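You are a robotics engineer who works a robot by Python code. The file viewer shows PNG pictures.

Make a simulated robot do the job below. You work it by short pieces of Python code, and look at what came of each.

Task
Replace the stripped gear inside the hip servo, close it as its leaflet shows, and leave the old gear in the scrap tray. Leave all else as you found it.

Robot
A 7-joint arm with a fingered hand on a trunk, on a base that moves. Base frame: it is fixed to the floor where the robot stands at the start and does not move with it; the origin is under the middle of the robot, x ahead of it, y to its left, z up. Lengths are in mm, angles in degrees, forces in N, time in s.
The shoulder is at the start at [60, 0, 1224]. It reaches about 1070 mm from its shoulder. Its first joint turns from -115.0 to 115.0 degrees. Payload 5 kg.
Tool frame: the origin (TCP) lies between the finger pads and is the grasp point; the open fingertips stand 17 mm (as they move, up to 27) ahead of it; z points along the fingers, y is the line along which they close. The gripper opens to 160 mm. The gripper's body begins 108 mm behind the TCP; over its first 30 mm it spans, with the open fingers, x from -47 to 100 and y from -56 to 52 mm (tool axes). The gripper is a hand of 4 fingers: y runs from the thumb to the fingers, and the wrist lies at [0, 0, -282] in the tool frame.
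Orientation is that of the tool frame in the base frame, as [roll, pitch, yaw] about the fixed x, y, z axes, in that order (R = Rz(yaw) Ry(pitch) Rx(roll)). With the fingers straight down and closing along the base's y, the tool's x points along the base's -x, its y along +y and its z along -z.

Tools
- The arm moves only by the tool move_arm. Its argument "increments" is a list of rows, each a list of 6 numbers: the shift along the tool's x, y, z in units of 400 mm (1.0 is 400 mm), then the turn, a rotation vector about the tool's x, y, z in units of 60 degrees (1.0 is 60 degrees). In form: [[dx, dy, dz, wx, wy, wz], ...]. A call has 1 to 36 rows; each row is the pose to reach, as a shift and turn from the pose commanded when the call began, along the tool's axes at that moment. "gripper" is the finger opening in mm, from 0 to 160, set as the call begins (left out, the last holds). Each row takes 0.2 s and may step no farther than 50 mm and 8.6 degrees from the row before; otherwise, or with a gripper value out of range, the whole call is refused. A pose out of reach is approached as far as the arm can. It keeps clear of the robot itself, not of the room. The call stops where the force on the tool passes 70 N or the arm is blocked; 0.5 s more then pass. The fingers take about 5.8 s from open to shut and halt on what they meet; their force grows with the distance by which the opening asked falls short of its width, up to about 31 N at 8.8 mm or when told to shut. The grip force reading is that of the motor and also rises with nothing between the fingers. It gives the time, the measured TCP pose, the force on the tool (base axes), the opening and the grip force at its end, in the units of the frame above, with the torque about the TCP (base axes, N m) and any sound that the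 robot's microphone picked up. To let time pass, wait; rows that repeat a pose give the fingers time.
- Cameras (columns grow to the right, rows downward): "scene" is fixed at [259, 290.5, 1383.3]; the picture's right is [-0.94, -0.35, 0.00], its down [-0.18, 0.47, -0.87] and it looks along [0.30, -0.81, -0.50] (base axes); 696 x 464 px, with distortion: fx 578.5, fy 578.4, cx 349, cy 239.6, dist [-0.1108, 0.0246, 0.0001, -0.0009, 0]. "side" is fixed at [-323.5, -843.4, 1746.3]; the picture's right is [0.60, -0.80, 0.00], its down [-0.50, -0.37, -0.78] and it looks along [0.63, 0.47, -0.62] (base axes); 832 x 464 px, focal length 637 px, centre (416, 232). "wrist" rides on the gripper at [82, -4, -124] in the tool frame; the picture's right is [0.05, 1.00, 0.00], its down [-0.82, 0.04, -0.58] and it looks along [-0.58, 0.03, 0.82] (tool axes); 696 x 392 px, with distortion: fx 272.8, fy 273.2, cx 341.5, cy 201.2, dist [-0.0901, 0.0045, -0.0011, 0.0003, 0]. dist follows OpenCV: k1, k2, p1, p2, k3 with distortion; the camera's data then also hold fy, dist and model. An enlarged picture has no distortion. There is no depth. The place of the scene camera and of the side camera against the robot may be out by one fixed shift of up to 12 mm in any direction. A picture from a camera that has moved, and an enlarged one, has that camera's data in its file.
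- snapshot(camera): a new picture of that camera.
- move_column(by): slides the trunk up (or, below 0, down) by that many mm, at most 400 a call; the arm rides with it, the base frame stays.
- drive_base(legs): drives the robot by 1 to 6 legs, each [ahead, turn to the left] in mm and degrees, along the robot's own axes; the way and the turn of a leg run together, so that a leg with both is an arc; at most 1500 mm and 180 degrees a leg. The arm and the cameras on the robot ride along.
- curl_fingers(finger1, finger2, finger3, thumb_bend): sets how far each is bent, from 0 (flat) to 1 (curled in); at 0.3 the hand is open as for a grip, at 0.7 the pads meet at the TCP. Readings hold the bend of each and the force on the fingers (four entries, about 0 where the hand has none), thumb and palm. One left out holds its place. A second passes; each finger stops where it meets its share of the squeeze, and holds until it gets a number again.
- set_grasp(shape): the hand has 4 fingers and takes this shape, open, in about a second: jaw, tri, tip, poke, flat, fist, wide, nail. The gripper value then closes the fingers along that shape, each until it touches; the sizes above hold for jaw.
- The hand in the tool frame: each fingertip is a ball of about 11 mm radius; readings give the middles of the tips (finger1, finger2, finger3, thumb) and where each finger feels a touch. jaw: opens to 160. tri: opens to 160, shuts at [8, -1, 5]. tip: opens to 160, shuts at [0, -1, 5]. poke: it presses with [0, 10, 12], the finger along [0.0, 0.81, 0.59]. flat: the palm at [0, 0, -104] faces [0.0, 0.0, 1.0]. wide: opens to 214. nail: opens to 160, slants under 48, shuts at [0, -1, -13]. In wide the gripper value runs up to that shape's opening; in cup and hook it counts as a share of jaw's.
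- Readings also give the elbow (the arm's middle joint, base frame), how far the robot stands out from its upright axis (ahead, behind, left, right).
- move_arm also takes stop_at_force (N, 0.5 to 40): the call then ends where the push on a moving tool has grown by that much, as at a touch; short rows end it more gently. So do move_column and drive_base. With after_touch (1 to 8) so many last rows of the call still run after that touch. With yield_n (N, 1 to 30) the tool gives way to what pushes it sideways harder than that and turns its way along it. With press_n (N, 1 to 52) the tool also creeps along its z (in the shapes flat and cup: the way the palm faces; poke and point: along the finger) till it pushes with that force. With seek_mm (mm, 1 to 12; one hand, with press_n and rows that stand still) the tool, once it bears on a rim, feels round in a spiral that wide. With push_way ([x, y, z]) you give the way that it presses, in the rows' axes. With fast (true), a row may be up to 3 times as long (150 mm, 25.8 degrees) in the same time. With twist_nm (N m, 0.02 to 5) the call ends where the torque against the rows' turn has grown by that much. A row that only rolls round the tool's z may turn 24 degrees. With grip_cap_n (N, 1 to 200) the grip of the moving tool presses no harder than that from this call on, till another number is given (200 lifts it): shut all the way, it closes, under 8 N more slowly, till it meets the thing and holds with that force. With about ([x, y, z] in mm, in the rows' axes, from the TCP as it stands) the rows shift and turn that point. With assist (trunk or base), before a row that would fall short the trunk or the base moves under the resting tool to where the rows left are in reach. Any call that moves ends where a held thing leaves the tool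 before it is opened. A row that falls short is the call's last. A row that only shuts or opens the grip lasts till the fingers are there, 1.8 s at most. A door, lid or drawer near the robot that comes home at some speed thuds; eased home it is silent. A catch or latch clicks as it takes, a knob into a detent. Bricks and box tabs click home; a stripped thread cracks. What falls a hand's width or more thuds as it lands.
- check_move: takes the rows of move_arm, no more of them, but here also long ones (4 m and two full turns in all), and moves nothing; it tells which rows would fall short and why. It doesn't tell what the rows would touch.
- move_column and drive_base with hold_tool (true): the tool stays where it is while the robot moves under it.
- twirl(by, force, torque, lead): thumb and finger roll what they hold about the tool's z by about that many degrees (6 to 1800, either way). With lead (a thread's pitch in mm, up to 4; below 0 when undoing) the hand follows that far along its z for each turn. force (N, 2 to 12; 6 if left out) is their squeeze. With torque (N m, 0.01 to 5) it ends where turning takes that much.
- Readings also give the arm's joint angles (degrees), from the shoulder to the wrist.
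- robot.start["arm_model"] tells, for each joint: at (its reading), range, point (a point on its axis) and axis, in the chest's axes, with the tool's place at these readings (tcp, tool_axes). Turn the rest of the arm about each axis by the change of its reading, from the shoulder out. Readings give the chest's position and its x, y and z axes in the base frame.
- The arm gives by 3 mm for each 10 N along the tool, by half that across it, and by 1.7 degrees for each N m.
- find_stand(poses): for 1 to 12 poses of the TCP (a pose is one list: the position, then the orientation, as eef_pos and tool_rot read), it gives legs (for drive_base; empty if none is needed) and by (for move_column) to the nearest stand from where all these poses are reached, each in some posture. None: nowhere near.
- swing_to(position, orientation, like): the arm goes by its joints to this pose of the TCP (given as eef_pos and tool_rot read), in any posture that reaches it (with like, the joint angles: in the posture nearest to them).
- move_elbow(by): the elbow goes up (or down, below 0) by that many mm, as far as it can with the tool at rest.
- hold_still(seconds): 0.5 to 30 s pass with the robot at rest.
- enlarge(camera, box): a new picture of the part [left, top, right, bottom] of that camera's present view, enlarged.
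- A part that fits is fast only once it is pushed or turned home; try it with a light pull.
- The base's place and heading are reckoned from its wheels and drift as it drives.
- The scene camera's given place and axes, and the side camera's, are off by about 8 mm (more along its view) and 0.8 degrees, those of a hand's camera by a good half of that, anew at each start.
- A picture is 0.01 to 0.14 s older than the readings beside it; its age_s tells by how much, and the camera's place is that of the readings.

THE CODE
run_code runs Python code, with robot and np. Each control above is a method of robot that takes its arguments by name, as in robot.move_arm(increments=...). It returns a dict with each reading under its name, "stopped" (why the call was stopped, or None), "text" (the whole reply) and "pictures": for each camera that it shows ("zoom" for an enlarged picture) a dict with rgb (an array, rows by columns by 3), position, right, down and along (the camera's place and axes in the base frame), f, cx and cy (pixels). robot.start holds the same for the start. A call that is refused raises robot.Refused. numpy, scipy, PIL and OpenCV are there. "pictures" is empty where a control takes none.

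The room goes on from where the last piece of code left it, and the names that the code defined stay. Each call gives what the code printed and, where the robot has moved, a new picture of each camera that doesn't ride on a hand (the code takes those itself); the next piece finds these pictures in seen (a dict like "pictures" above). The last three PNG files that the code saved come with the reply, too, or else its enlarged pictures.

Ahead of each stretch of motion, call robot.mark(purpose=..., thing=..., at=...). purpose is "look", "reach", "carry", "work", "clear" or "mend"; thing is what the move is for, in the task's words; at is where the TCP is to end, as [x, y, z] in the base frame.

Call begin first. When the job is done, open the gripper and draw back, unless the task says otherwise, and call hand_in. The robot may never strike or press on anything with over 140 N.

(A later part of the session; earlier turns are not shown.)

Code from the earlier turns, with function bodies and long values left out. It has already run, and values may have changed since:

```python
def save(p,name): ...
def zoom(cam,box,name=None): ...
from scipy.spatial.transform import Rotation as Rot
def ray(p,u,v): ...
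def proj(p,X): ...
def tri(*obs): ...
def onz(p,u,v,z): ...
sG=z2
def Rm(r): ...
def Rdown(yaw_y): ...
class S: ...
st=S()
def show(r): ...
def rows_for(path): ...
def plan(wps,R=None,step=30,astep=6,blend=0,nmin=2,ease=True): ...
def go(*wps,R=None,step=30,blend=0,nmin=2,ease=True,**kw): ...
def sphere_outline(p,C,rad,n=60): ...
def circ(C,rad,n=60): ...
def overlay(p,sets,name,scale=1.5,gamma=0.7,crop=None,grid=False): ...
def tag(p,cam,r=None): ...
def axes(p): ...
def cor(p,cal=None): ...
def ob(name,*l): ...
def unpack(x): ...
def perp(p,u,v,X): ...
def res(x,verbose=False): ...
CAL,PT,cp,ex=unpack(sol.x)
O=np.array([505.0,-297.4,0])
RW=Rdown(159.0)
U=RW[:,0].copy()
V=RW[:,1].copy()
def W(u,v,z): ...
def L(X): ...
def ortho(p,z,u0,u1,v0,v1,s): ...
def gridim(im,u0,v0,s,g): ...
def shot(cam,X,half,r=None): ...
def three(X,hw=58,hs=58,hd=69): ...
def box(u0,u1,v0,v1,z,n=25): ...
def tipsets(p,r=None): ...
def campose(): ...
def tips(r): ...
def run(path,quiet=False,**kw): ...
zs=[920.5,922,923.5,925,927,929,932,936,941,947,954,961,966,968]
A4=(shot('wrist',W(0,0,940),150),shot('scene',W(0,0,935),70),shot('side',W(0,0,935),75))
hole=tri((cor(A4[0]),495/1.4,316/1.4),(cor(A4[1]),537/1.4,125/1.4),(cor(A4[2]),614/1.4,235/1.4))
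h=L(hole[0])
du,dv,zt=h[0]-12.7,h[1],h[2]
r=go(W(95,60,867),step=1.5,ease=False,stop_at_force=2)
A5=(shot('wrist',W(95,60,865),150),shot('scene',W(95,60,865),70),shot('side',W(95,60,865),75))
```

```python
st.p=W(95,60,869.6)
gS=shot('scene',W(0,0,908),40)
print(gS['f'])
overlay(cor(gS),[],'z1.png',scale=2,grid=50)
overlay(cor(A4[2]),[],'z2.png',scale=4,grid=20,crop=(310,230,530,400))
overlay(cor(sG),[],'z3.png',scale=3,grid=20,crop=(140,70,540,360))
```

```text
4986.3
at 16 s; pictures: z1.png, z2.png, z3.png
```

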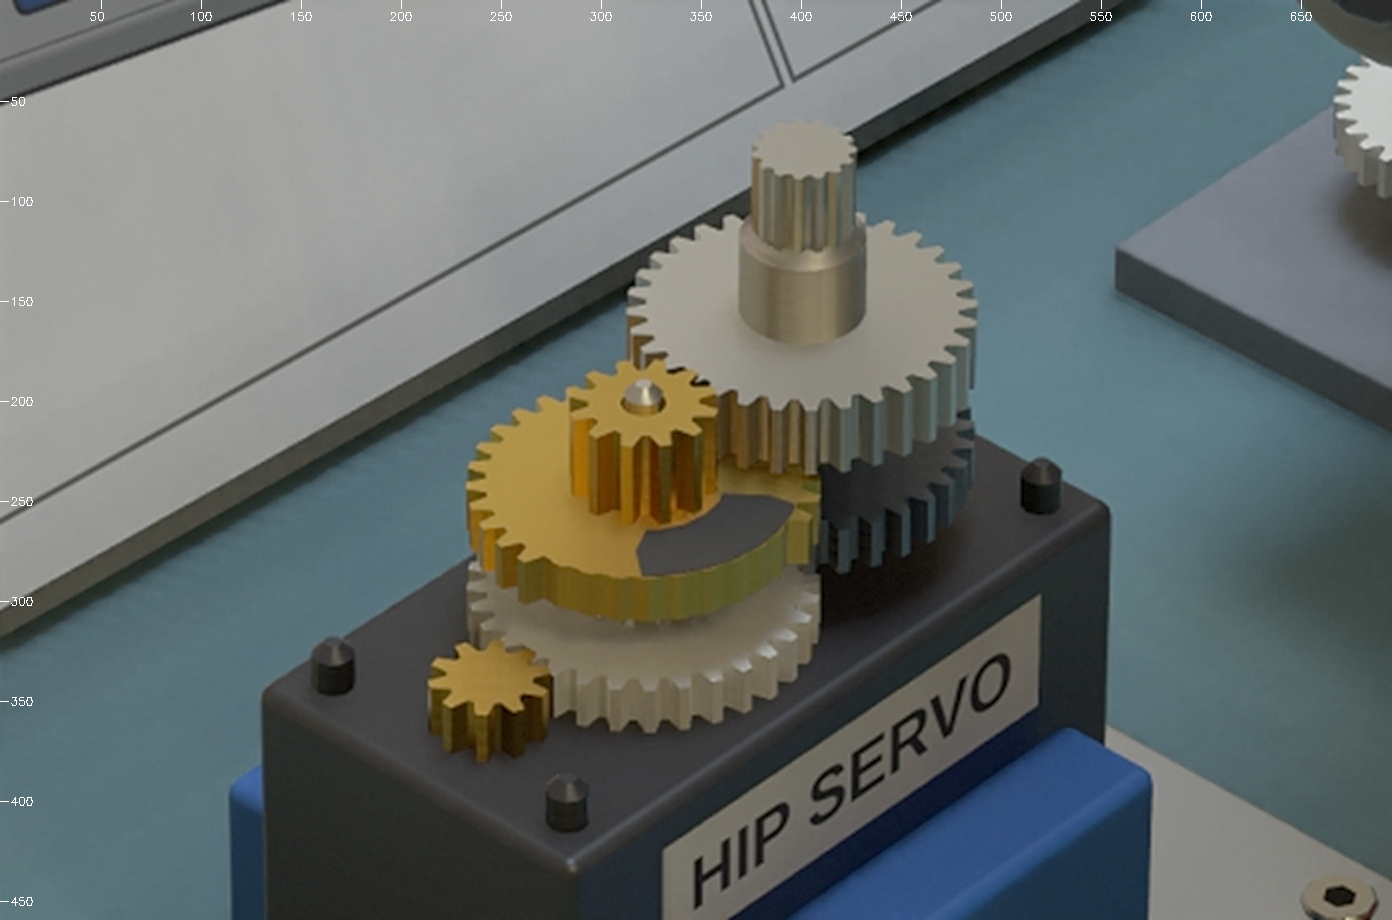

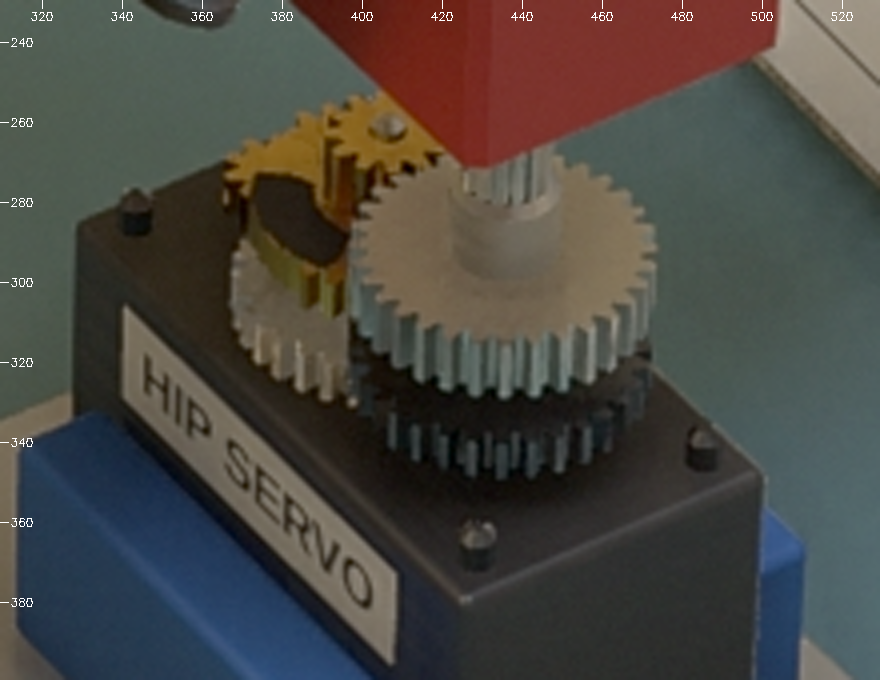

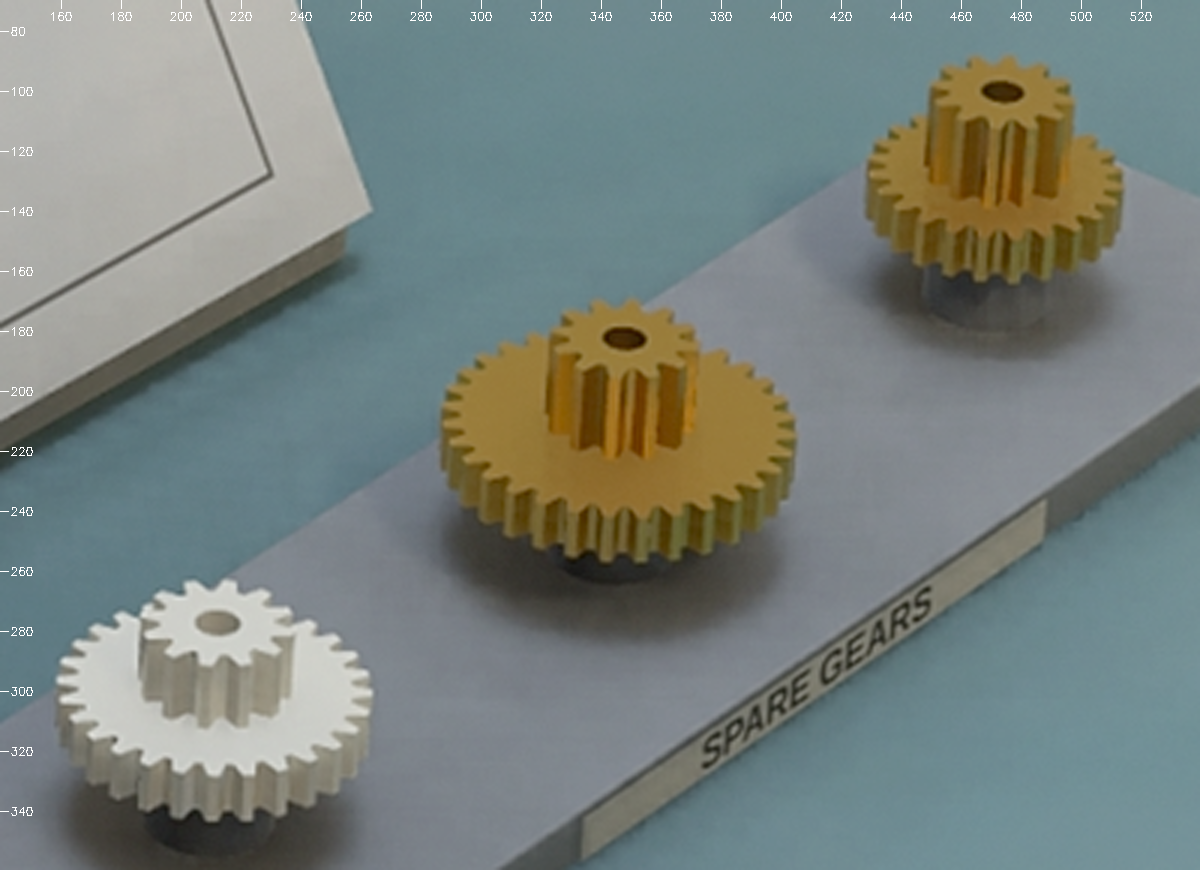

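```python
def onaxis(p,u,v,X):
    o,d=ray(cor(p),u,v);t=((X-o)[:2]@d[:2])/(d[:2]@d[:2]);return L(o+t*d)
def onv(p,u,v,v0=0):
    o,d=ray(cor(p),u,v);t=(v0-(o-O)@V)/(d@V);return L(o+t*d)
def mmpx(p,X): return ((X-cor(p)['position'])@cor(p)['along'])/p['f']
pinA=tri((cor(gS),643/2,402/2),(cor(A4[2]),310+387/4-.4,230+129/4-.4));print('brass top',L(pinA[0]),pinA[1],onv(gS,643/2,402/2))
k=mmpx(gS,pinA[0]);print('brass dia',(821-466)/2*k,'pinion',(720-567)/2*k,'bore',(665-621)/2*k,'pin',(660-627)/2*k)
print('pin tip',onv(gS,643/2,381/2),'wheel top',onv(gS,643/2,490/2),'wheel bot',onv(gS,643/2,535/2))
k=mmpx(gS,W(12.7,0,918));print('out dia',(979-626)/2*k,'shaft',(867-738)/2*k,'spline',(858-751)/2*k)
print('shaft top',onv(gS,804/2,149/2),'spline bot',onv(gS,803/2,222/2),'wheel top',onv(gS,802/2,308/2),'wheel bot',onv(gS,802/2,370/2))
for g,w,pw in (('g1',373-54,295-139),('g2',797-440,699-548),('g3',1124-865,1075-929)): print(g,w/3*mmpx(sG,PT[g]),pw/3*mmpx(sG,PT[g]))
print('g2 wheel top',onaxis(sG,140+619/3,70+422/3,PT['g2']),'bot',onaxis(sG,140+618/3,70+464/3,PT['g2']))
for a,b in [((568,779),(135,192)),((1042,461),(479,525))]: print('peg',L(tri((cor(gS),a[0]/2,a[1]/2),(cor(A4[2]),310+b[0]/4-.4,230+b[1]/4-.4))[0]))
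```

```text
brass top [ -5.8    0.12 917.02] [0.06385069203524464, 0.0638506920352654] [ -5.61   0.   916.8 ]
brass dia 27.70979704745787 pinion 11.942532248622687 bore 3.4344537185581583 pin 2.5758402889186187
pin tip [ -5.6   -0.   918.81] wheel top [ -5.66  -0.   908.32] wheel bot [ -5.69  -0.   903.95]
out dia 27.9611174366876 shaft 10.218085408874506 spline 8.475466191857148
shaft top [ 12.93   0.   931.3 ] spline bot [ 12.85  -0.   924.36] wheel top [ 12.79  -0.   916.09] wheel bot [ 12.82  -0.   910.03]
g1 24.03811673443243 11.75531727451868
g2 27.8624487823314 11.784957328100957
g3 20.913676817862665 11.789176893466985
g2 wheel top [180.77 -25.71 863.87] bot [180.85 -25.6  859.94]
peg [-27.83  12.8  899.57]
peg [ 27.56  12.59 899.53]
at 16 s; pictures: none, as the robot has not moved
```

```python
robot.mark(purpose='clear',thing='hip servo cover',at=W(95,60,905).tolist())
r=run([(st.p.copy(),RW)]+plan([W(95,60,905)],step=16),gripper=46)
robot.mark(purpose='reach',thing='output gear',at=W(12.8,1,935).tolist())
r=go(W(80,50,958),W(12.8,1,962),W(12.8,1,937),blend=25,step=24,gripper=20); r6=r
A6=three(W(12.8,0,925),hw=100)
for p,n in zip(A6,('z1.png','z2.png','z3.png')): overlay(cor(p),tipsets(p)+[circ(W(12.8,0,931.3),4.2),circ(W(12.8,0,916),14)],n,scale=1.5)
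```

```text
t 17.8 stop None | cmd [ 95.  60. 905.] cam [ 94.85  61.15 904.61] eef [ 96.    63.41 904.8 ] rot [-0.12  0.09  0.06]
   F(uvz) [0.61 0.19 0.4 ] T [-0.01  0.03 -0.01] w 45.4 gf 0.1 [0.1, 0.0, 0.0, 0.0, 0.0, 0.1] [0.6, 32.2, 6.3] [0.4, -36.3, 4.4]
t 20.0 stop None | cmd [ 12.8   1.  937. ] cam [ 12.82   2.48 936.17] eef [ 13.52   2.84 935.9 ] rot [-0.18  0.05  0.18]
   F(uvz) [-0.17 -0.15  0.1 ] T [-0.02 -0.02  0.  ] w 19.7 gf 0.0 [0.0, 0.0, 0.1, 0.0, 0.0, 0.1] [0.4, 20.2, 5.7] [-0.1, -22.2, 4.4]
at 20 s; pictures: scene, side, z1.png, z2.png, z3.png
```

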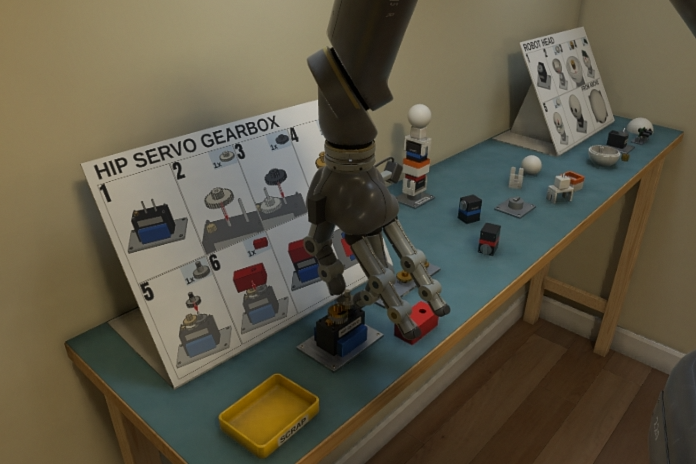

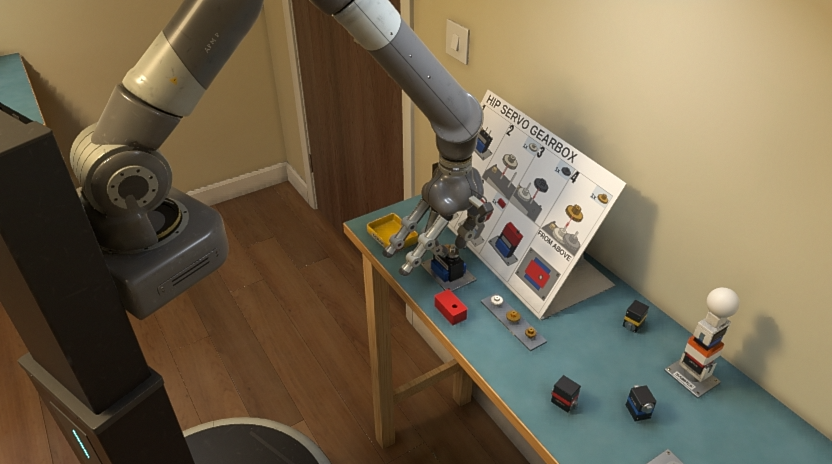

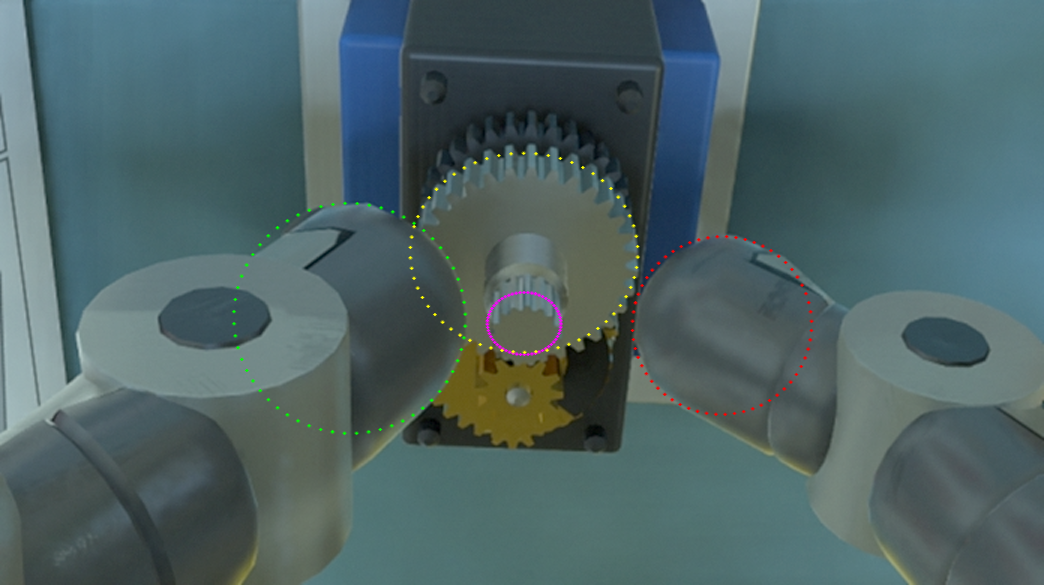

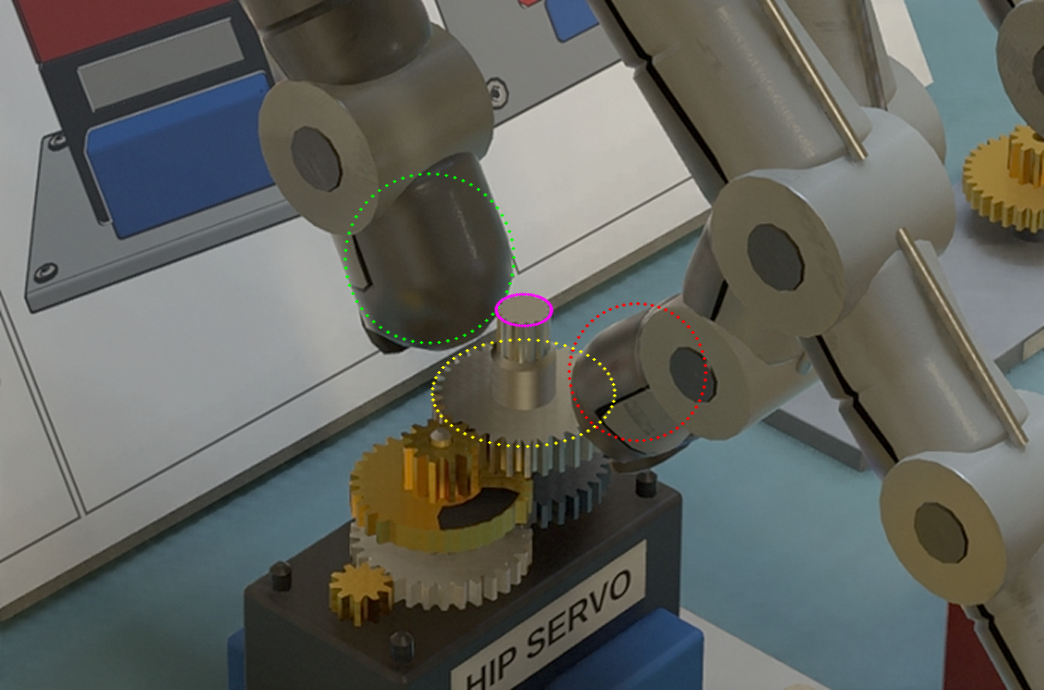

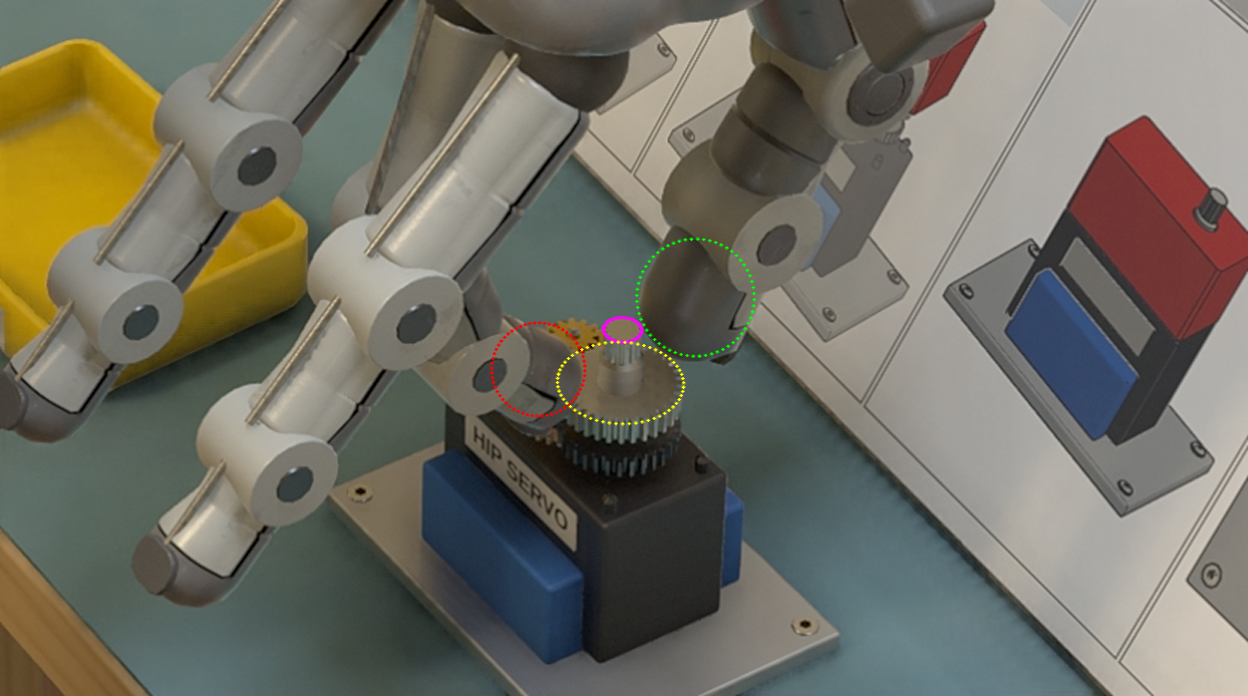

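```python
def onu(p,u,v,u0=0):
    o,d=ray(cor(p),u,v);t=(u0-(o-O)@U)/(d@U);return L(o+t*d)
a=shot('scene',W(12.8,0,924),32);b=shot('side',W(12.8,0,924),26)
overlay(cor(a),tipsets(a),'z1.png',scale=1.5,gamma=.55);overlay(cor(b),tipsets(b),'z2.png',scale=1.5,gamma=.55)
for u0 in (7,9,12.8): print(u0,onu(A6[1],622/1.5,472/1.5,u0),onu(A6[1],390/1.5,353/1.5,u0))
for u0 in (19,17,12.8): print(u0,onu(A6[2],552/1.5,435/1.5,u0),onu(A6[2],724/1.5,364/1.5,u0))
print('f2 knuckle',onu(A6[1],693/1.5,373/1.5,2.8),onu(A6[2],490/1.5,375/1.5,22.8))
print('thumb knuckle',onu(A6[1],317/1.5,159/1.5,0),onu(A6[2],777/1.5,244/1.5,25.5))
```

```text
7 [  7.    25.44 916.67] [  7.   -22.66 915.36]
9 [  9.    23.7  914.71] [  9.  -24.6 913.4]
12.8 [ 12.8   20.41 910.99] [ 12.8  -28.28 909.67]
19 [ 19.    22.47 915.54] [ 19.   -24.1  914.62]
17 [ 17.    21.04 913.41] [ 17.   -25.65 912.48]
12.8 [ 12.8   18.04 908.93] [ 12.8 -28.9 908. ]
f2 knuckle [  2.8   42.35 945.14] [ 22.8   42.03 944.59]
thumb knuckle [ -0.   -30.89 950.98] [ 25.5  -31.89 950.16]
at 20 s; pictures: z1.png, z2.png
```

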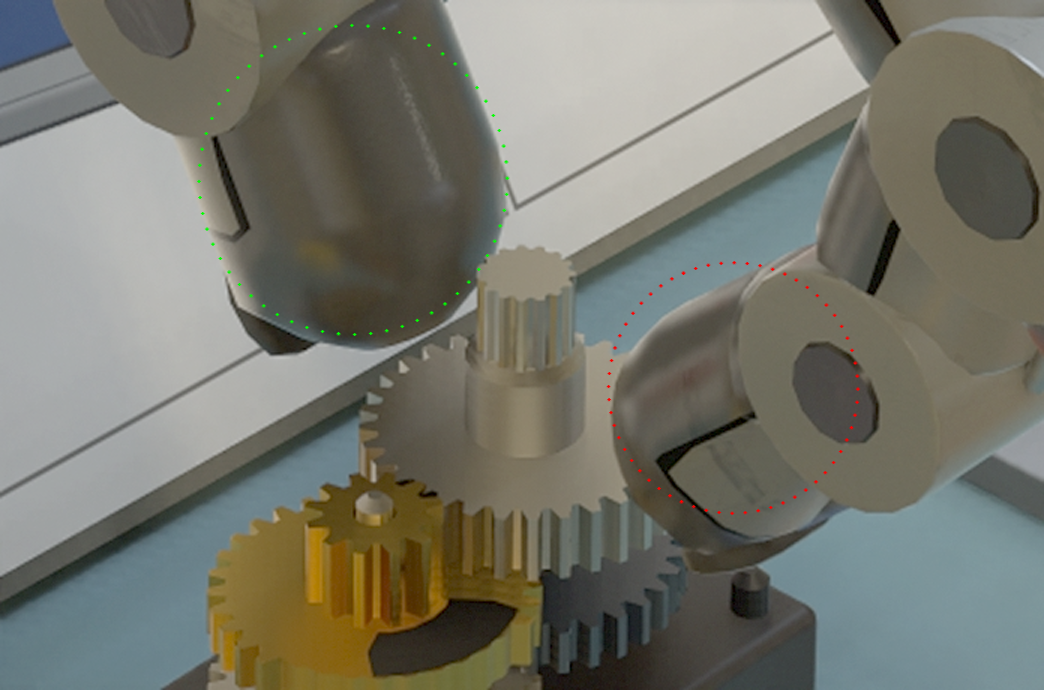

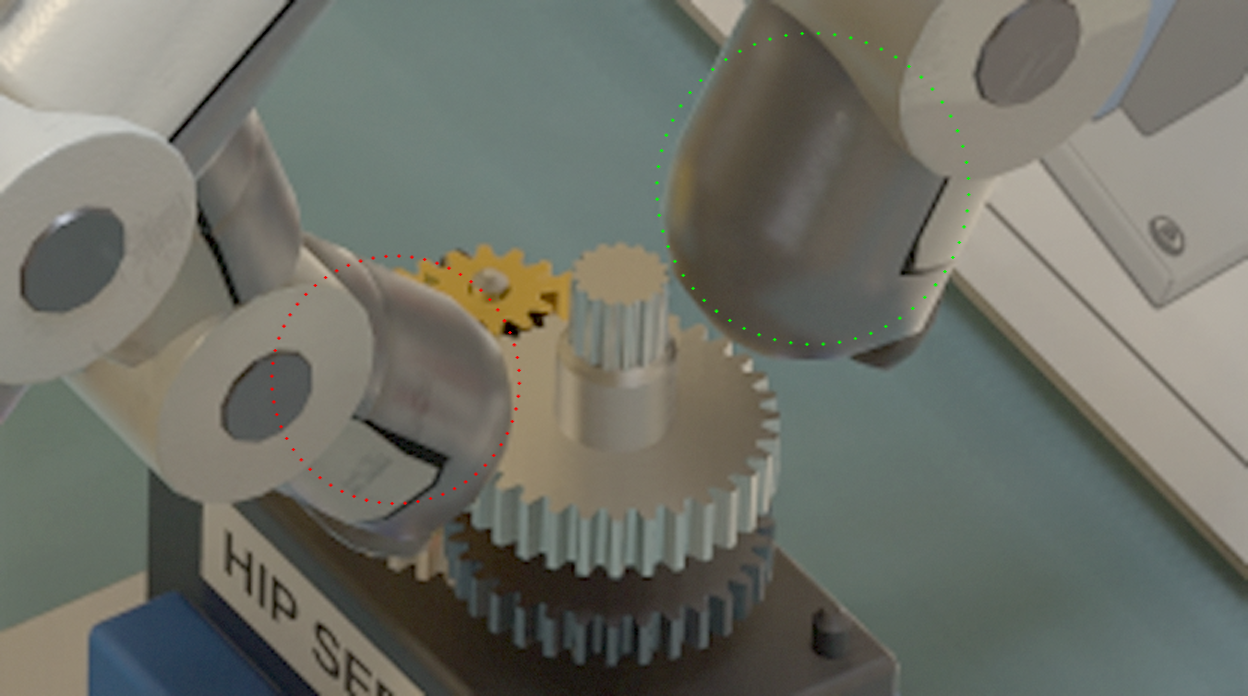

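```python
def RT(rx=0,ry=0,rz=0): return RW@Rot.from_rotvec(np.radians([rx,ry,rz])).as_matrix()
RG=RT(-4)
r=go(W(12.8,-1.4,935.8),R=RG,nmin=3,gripper=14); r7=r
def look(X,sets=lambda p:[],hw=70,hs=36,hd=30,gamma=.6,scale=1.3):
    A=three(X,hw,hs,hd)
    for p,n in zip(A,('z1.png','z2.png','z3.png')): overlay(cor(p),sets(p),n,scale=scale,gamma=gamma)
    return A
A7=look(W(12.8,0,924),lambda p:tipsets(p)+[circ(W(12.8,0,931.3),4.2)])
```

```text
t 21.1 stop None | cmd [ 12.8  -1.4 935.8] cam [ 12.65  -0.36 935.28] eef [ 14.78   0.54 933.6 ] rot [-3.67  0.11  0.13]
   F(uvz) [-0.56  0.22 -0.2 ] T [-0.02  0.01 -0.02] w 14.5 gf 0.0 [0.0, 0.0, 0.0, 0.1, 0.1, 0.0] [0.4, 16.8, 5.4] [-0.8, -20.2, 4.6]
at 21 s; pictures: scene, side, z1.png, z2.png, z3.png
```

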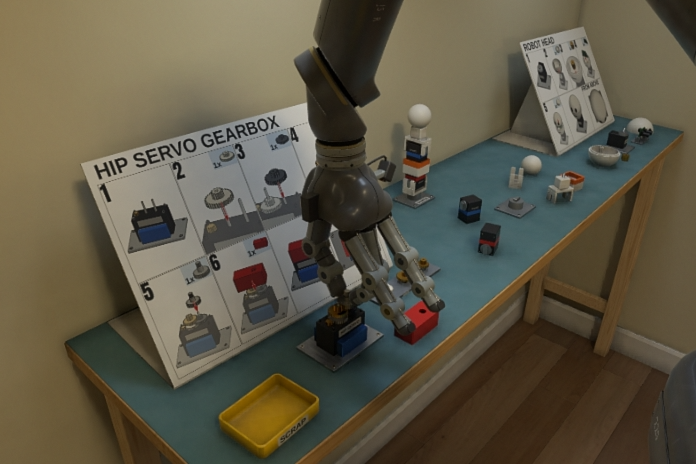

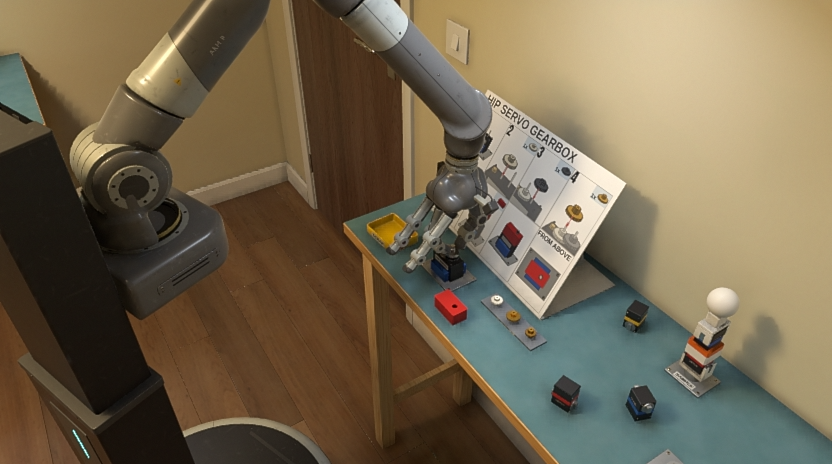

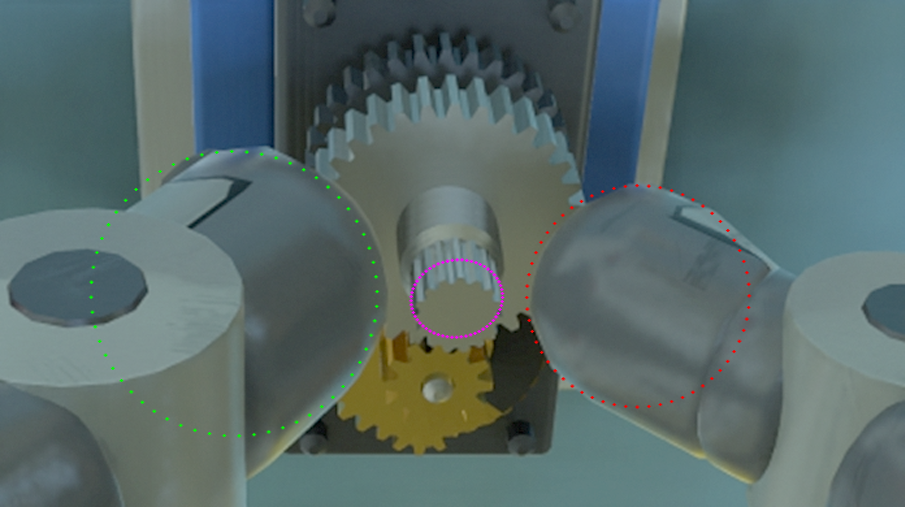

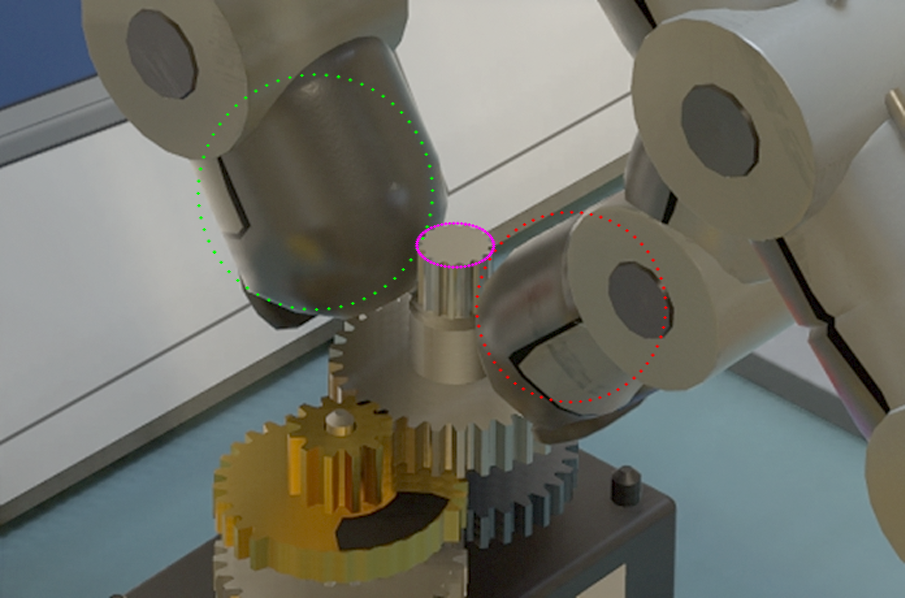

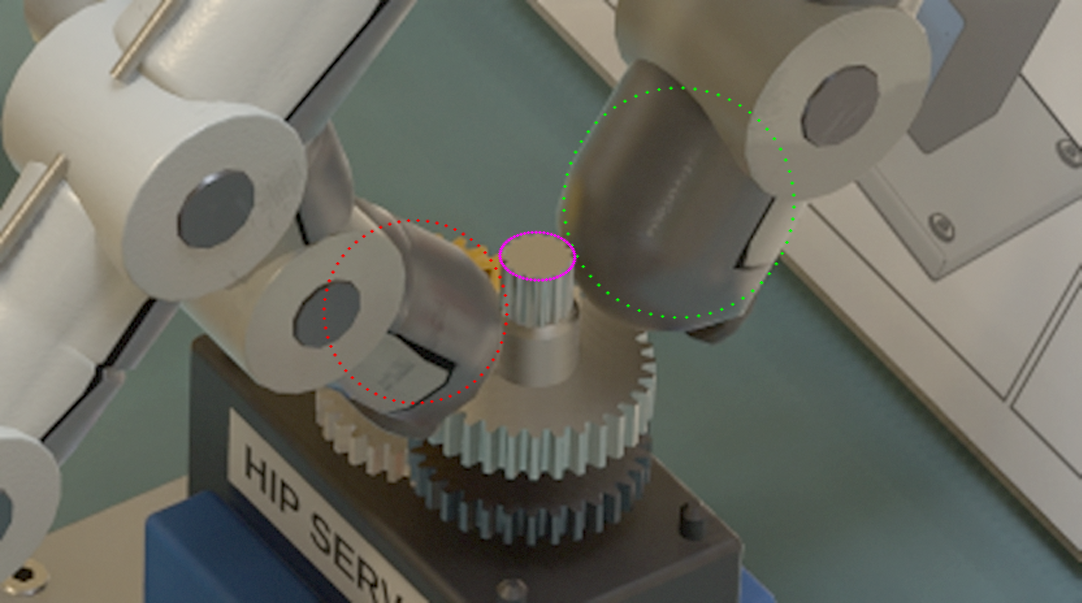

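```python
r=run([(st.p.copy(),RG)]*2,gripper=0,grip_cap_n=7); r8=r
A8=look(W(12.8,0,924),lambda p:[circ(W(12.8,0,931.3),4.2),circ(W(12.8,0,916),14)])
```

```text
t 22.6 stop None | cmd [ 12.8  -1.4 935.8] cam [ 12.7   -0.55 935.58] eef [ 14.83   0.41 933.9 ] rot [-3.65  0.11  0.14]
   F(uvz) [-1.   -0.37  1.9 ] T [-0.03 -0.01  0.  ] w 3.5 gf 7.1 [0.1, 6.6, 0.1, 0.1, 10.8, 0.0] [0.4, 14.5, 6.4] [-0.3, -13.9, 5.1]
   mean force [0.42, -0.34, 0.96]
   touch [None, [0.1, 10.4, 18.5], None, [-0.3, -8.1, 8.7]]
at 23 s; pictures: scene, side, z1.png, z2.png, z3.png
```

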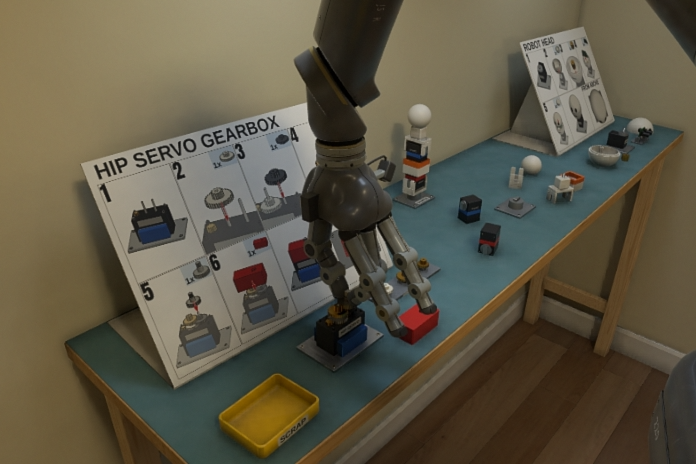

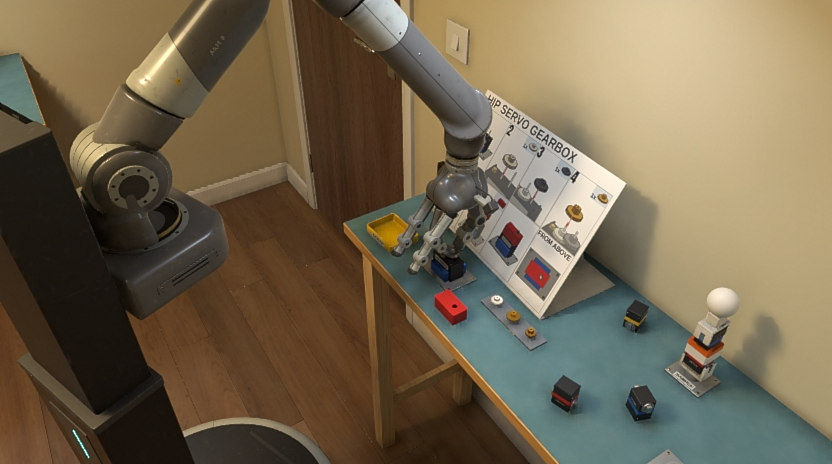

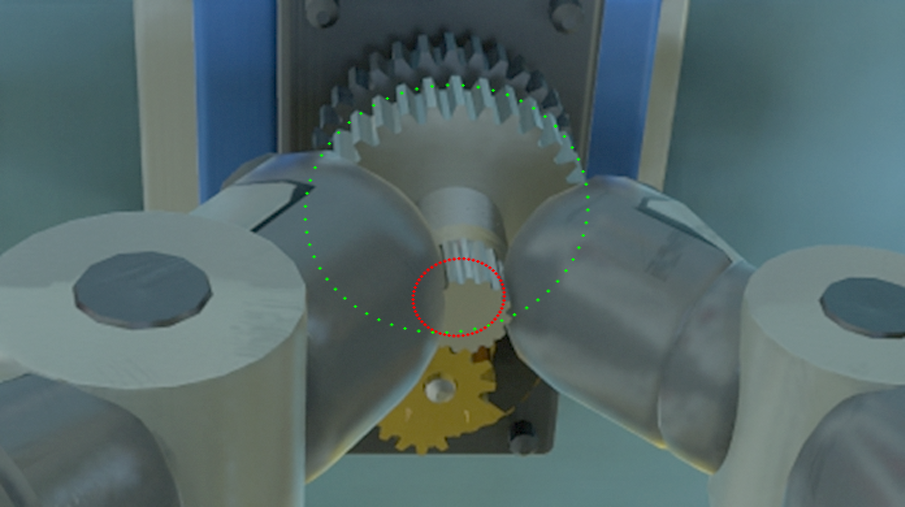

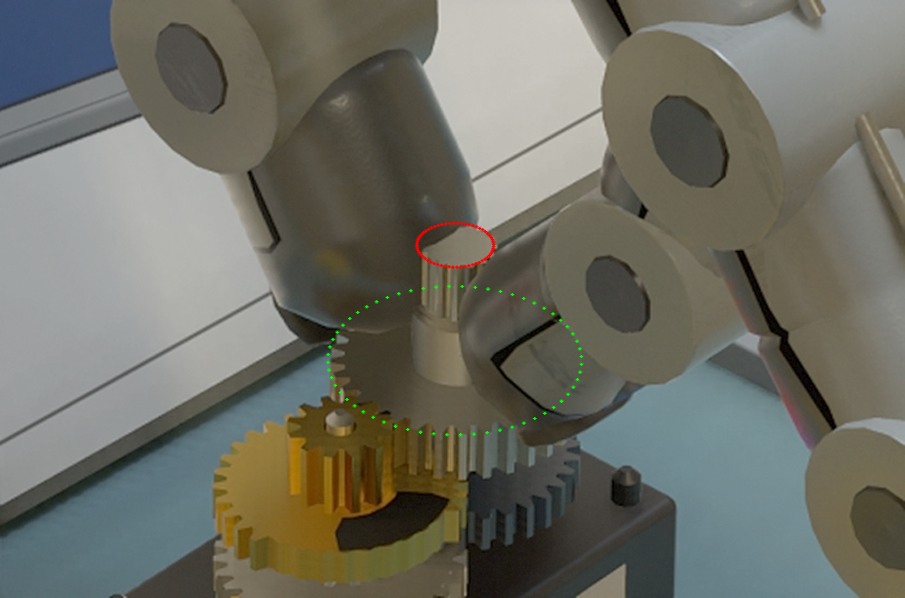

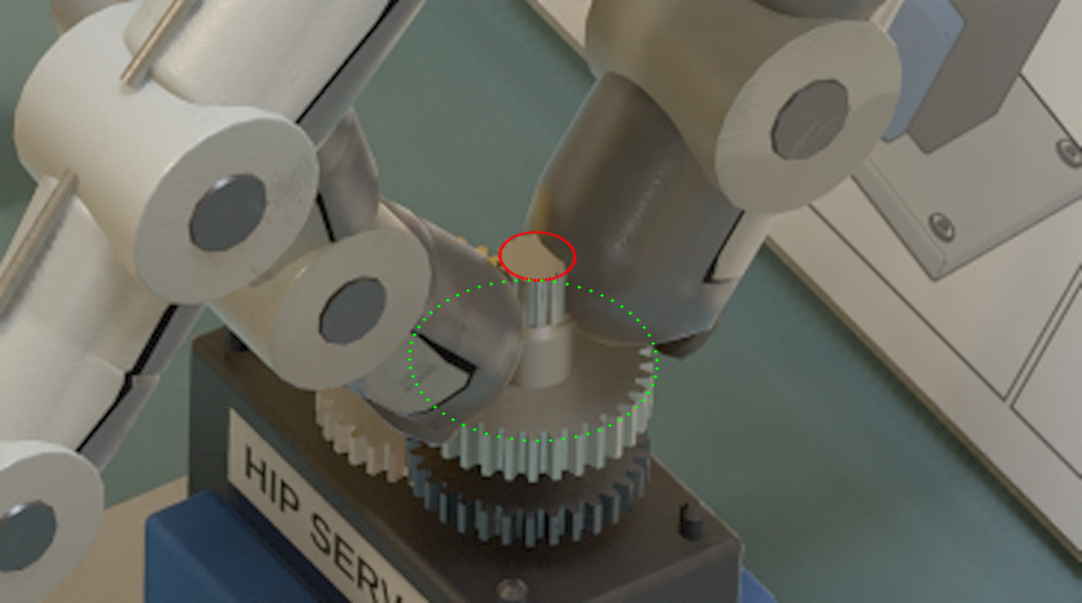

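```python
robot.mark(purpose='work',thing='output gear',at=W(12.8,-1.6,958).tolist())
r=run([(W(12.8,-1.6,z),RG) for z in [937,938.5,940.5,943,945.5,948,952,956,958]],stop_at_force=8); r9=r
A9=look(W(12.8,0,935),lambda p:[circ(W(12.8,0,931.3+22.2),4.2),circ(W(12.8,0,916+22.2),14)],hw=90,hs=48,hd=40)
```

```text
t 24.7 stop None | cmd [ 12.8  -1.6 958. ] cam [ 12.76  -0.32 957.57] eef [ 13.75   0.94 957.  ] rot [-3.72  0.12  0.16]
   F(uvz) [ 0.27 -0.42  0.4 ] T [ 0.    0.   -0.01] w 2.6 gf 6.4 [0.0, 6.8, 0.0, 0.0, 6.8, 0.0] [-0.3, 12.7, 7.6] [-0.3, -13.9, 5.1]
   touch [None, [1.1, 5.5, 7.0], None, [0.3, -4.3, 5.5]]
at 25 s; pictures: scene, side, z1.png, z2.png, z3.png
```

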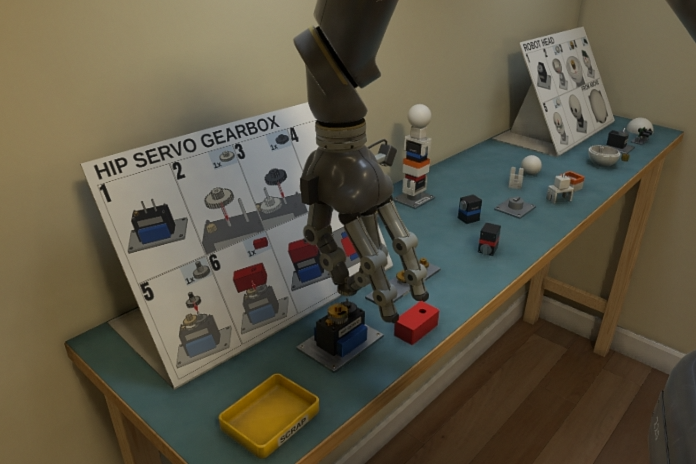

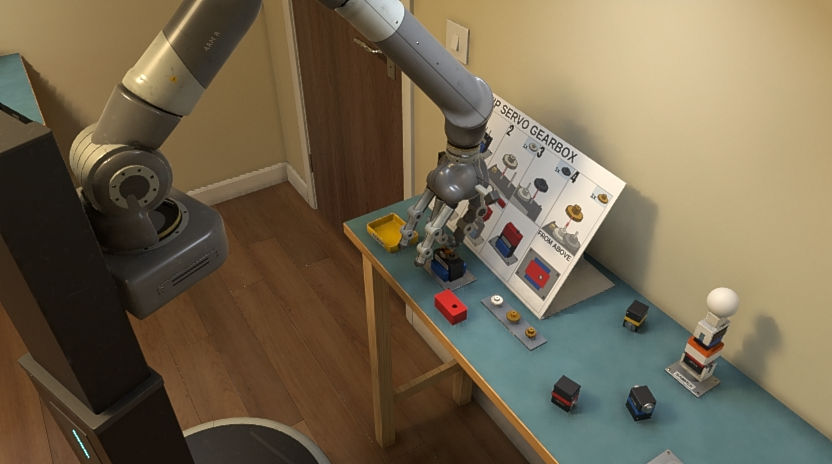

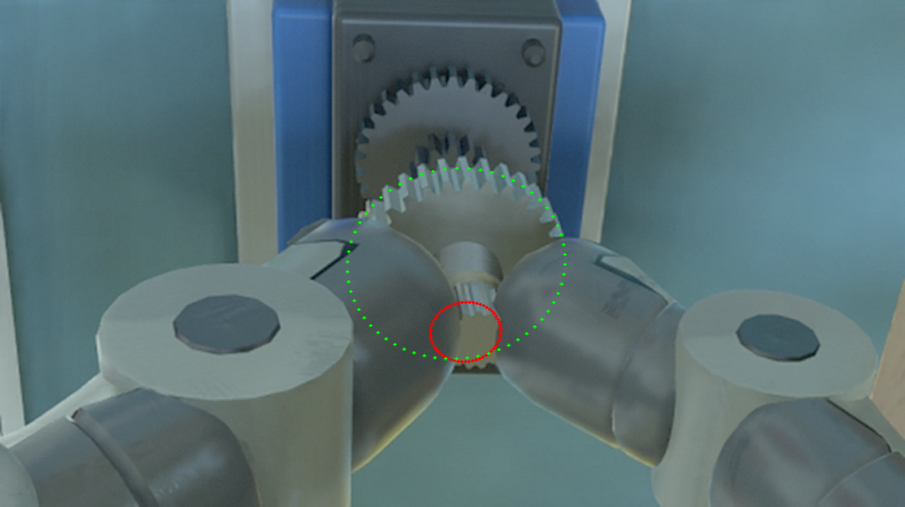

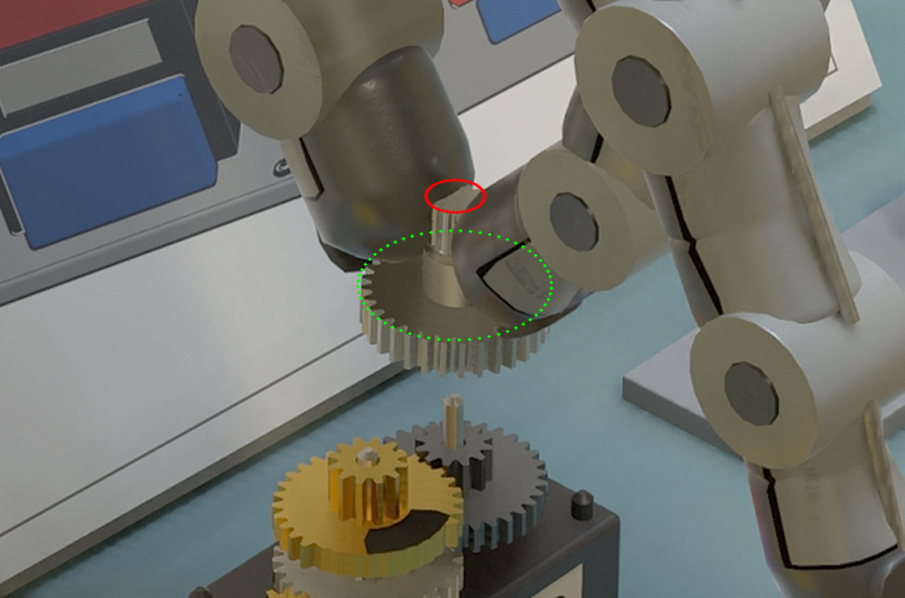

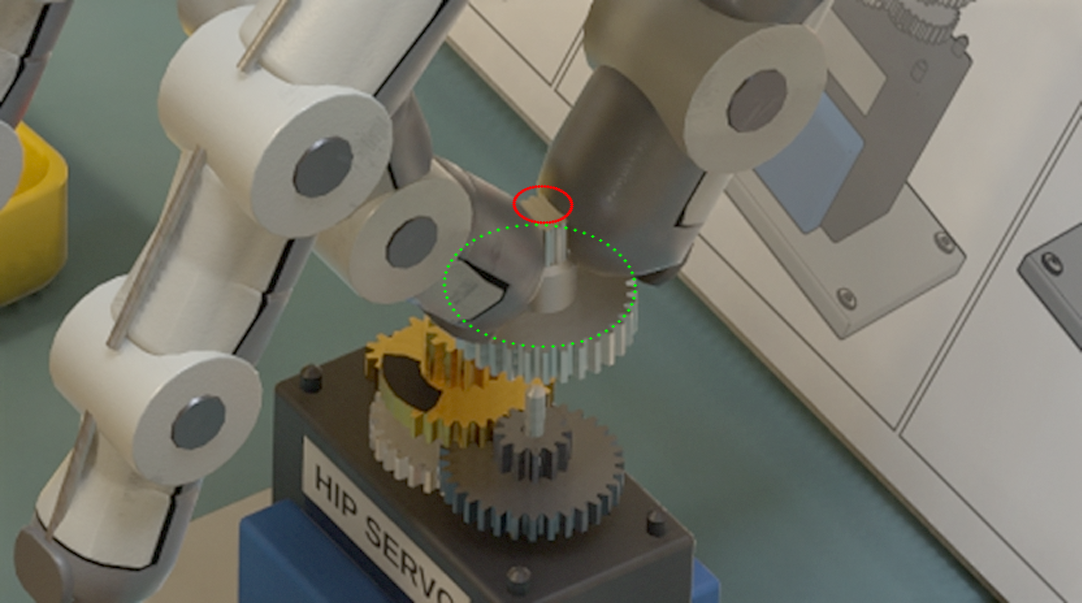

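```python
pinB=tri((cor(A9[1]),454/1.3,396/1.3),(cor(A9[2]),535/1.3,383/1.3));print('pinB',L(pinB[0]),pinB[1])
robot.mark(purpose='carry',thing='output gear',at=W(-82,20,875).tolist())
r=go(W(-82,20,960),W(-82,20,880),blend=40,step=26)
r=go(W(-82,20,872.5),step=1.2,ease=False,stop_at_force=1.5)
A10=look(W(-82,21,860),lambda p:[circ(W(-82,21.5,869.3),4.2),circ(W(-82,21.5,854),14),circ(W(-82,21.5,848),14)],hw=80,hs=44,hd=36)
```

```text
pinB [ 12.53   0.04 918.81] [0.2968804859319268, 0.2968804859320845]
t 26.8 stop None | cmd [-82.  20. 880.] cam [-83.82  19.82 880.  ] eef [-81.82  20.7  880.4 ] rot [-3.97 -0.07 -0.09]
   F(uvz) [-0.22 -0.02  0.1 ] T [0.02 0.   0.04] w 2.6 gf 7.1 [0.0, 6.7, 0.1, 0.0, 6.8, 0.0] [-0.3, 12.7, 7.6] [-0.3, -13.9, 5.1]
   touch [None, [0.7, 4.4, 7.6], None, [-0.2, -4.3, 5.6]]
t 28.6 stop stopped in row 7: the force on the tool changed by as much as was asked; the commanded pose now lies on the row's line, as far along as the tool got | cmd [-82.   20.  872.5] cam [-80.77  20.1  875.06] eef [-81.96  21.71 875.3 ] rot [-4.02 -0.04 -0.05]
   F(uvz) [ 0.25  0.65 -0.3 ] T [-0.01  0.   -0.03] w 2.7 gf 6.8 [0.0, 8.0, 0.0, 0.0, 7.0, 0.0] [0.1, 12.4, 7.7] [-0.3, -13.9, 5.1]
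   touch [None, [-0.3, 6.7, 9.7], None, [0.4, -3.7, 6.2]]
   stopped in row 7 the force on the tool changed by as much as was asked; the commanded pose now lies on the row's line, as far along as the tool got
at 29 s; pictures: scene, side, z1.png, z2.png, z3.png
```

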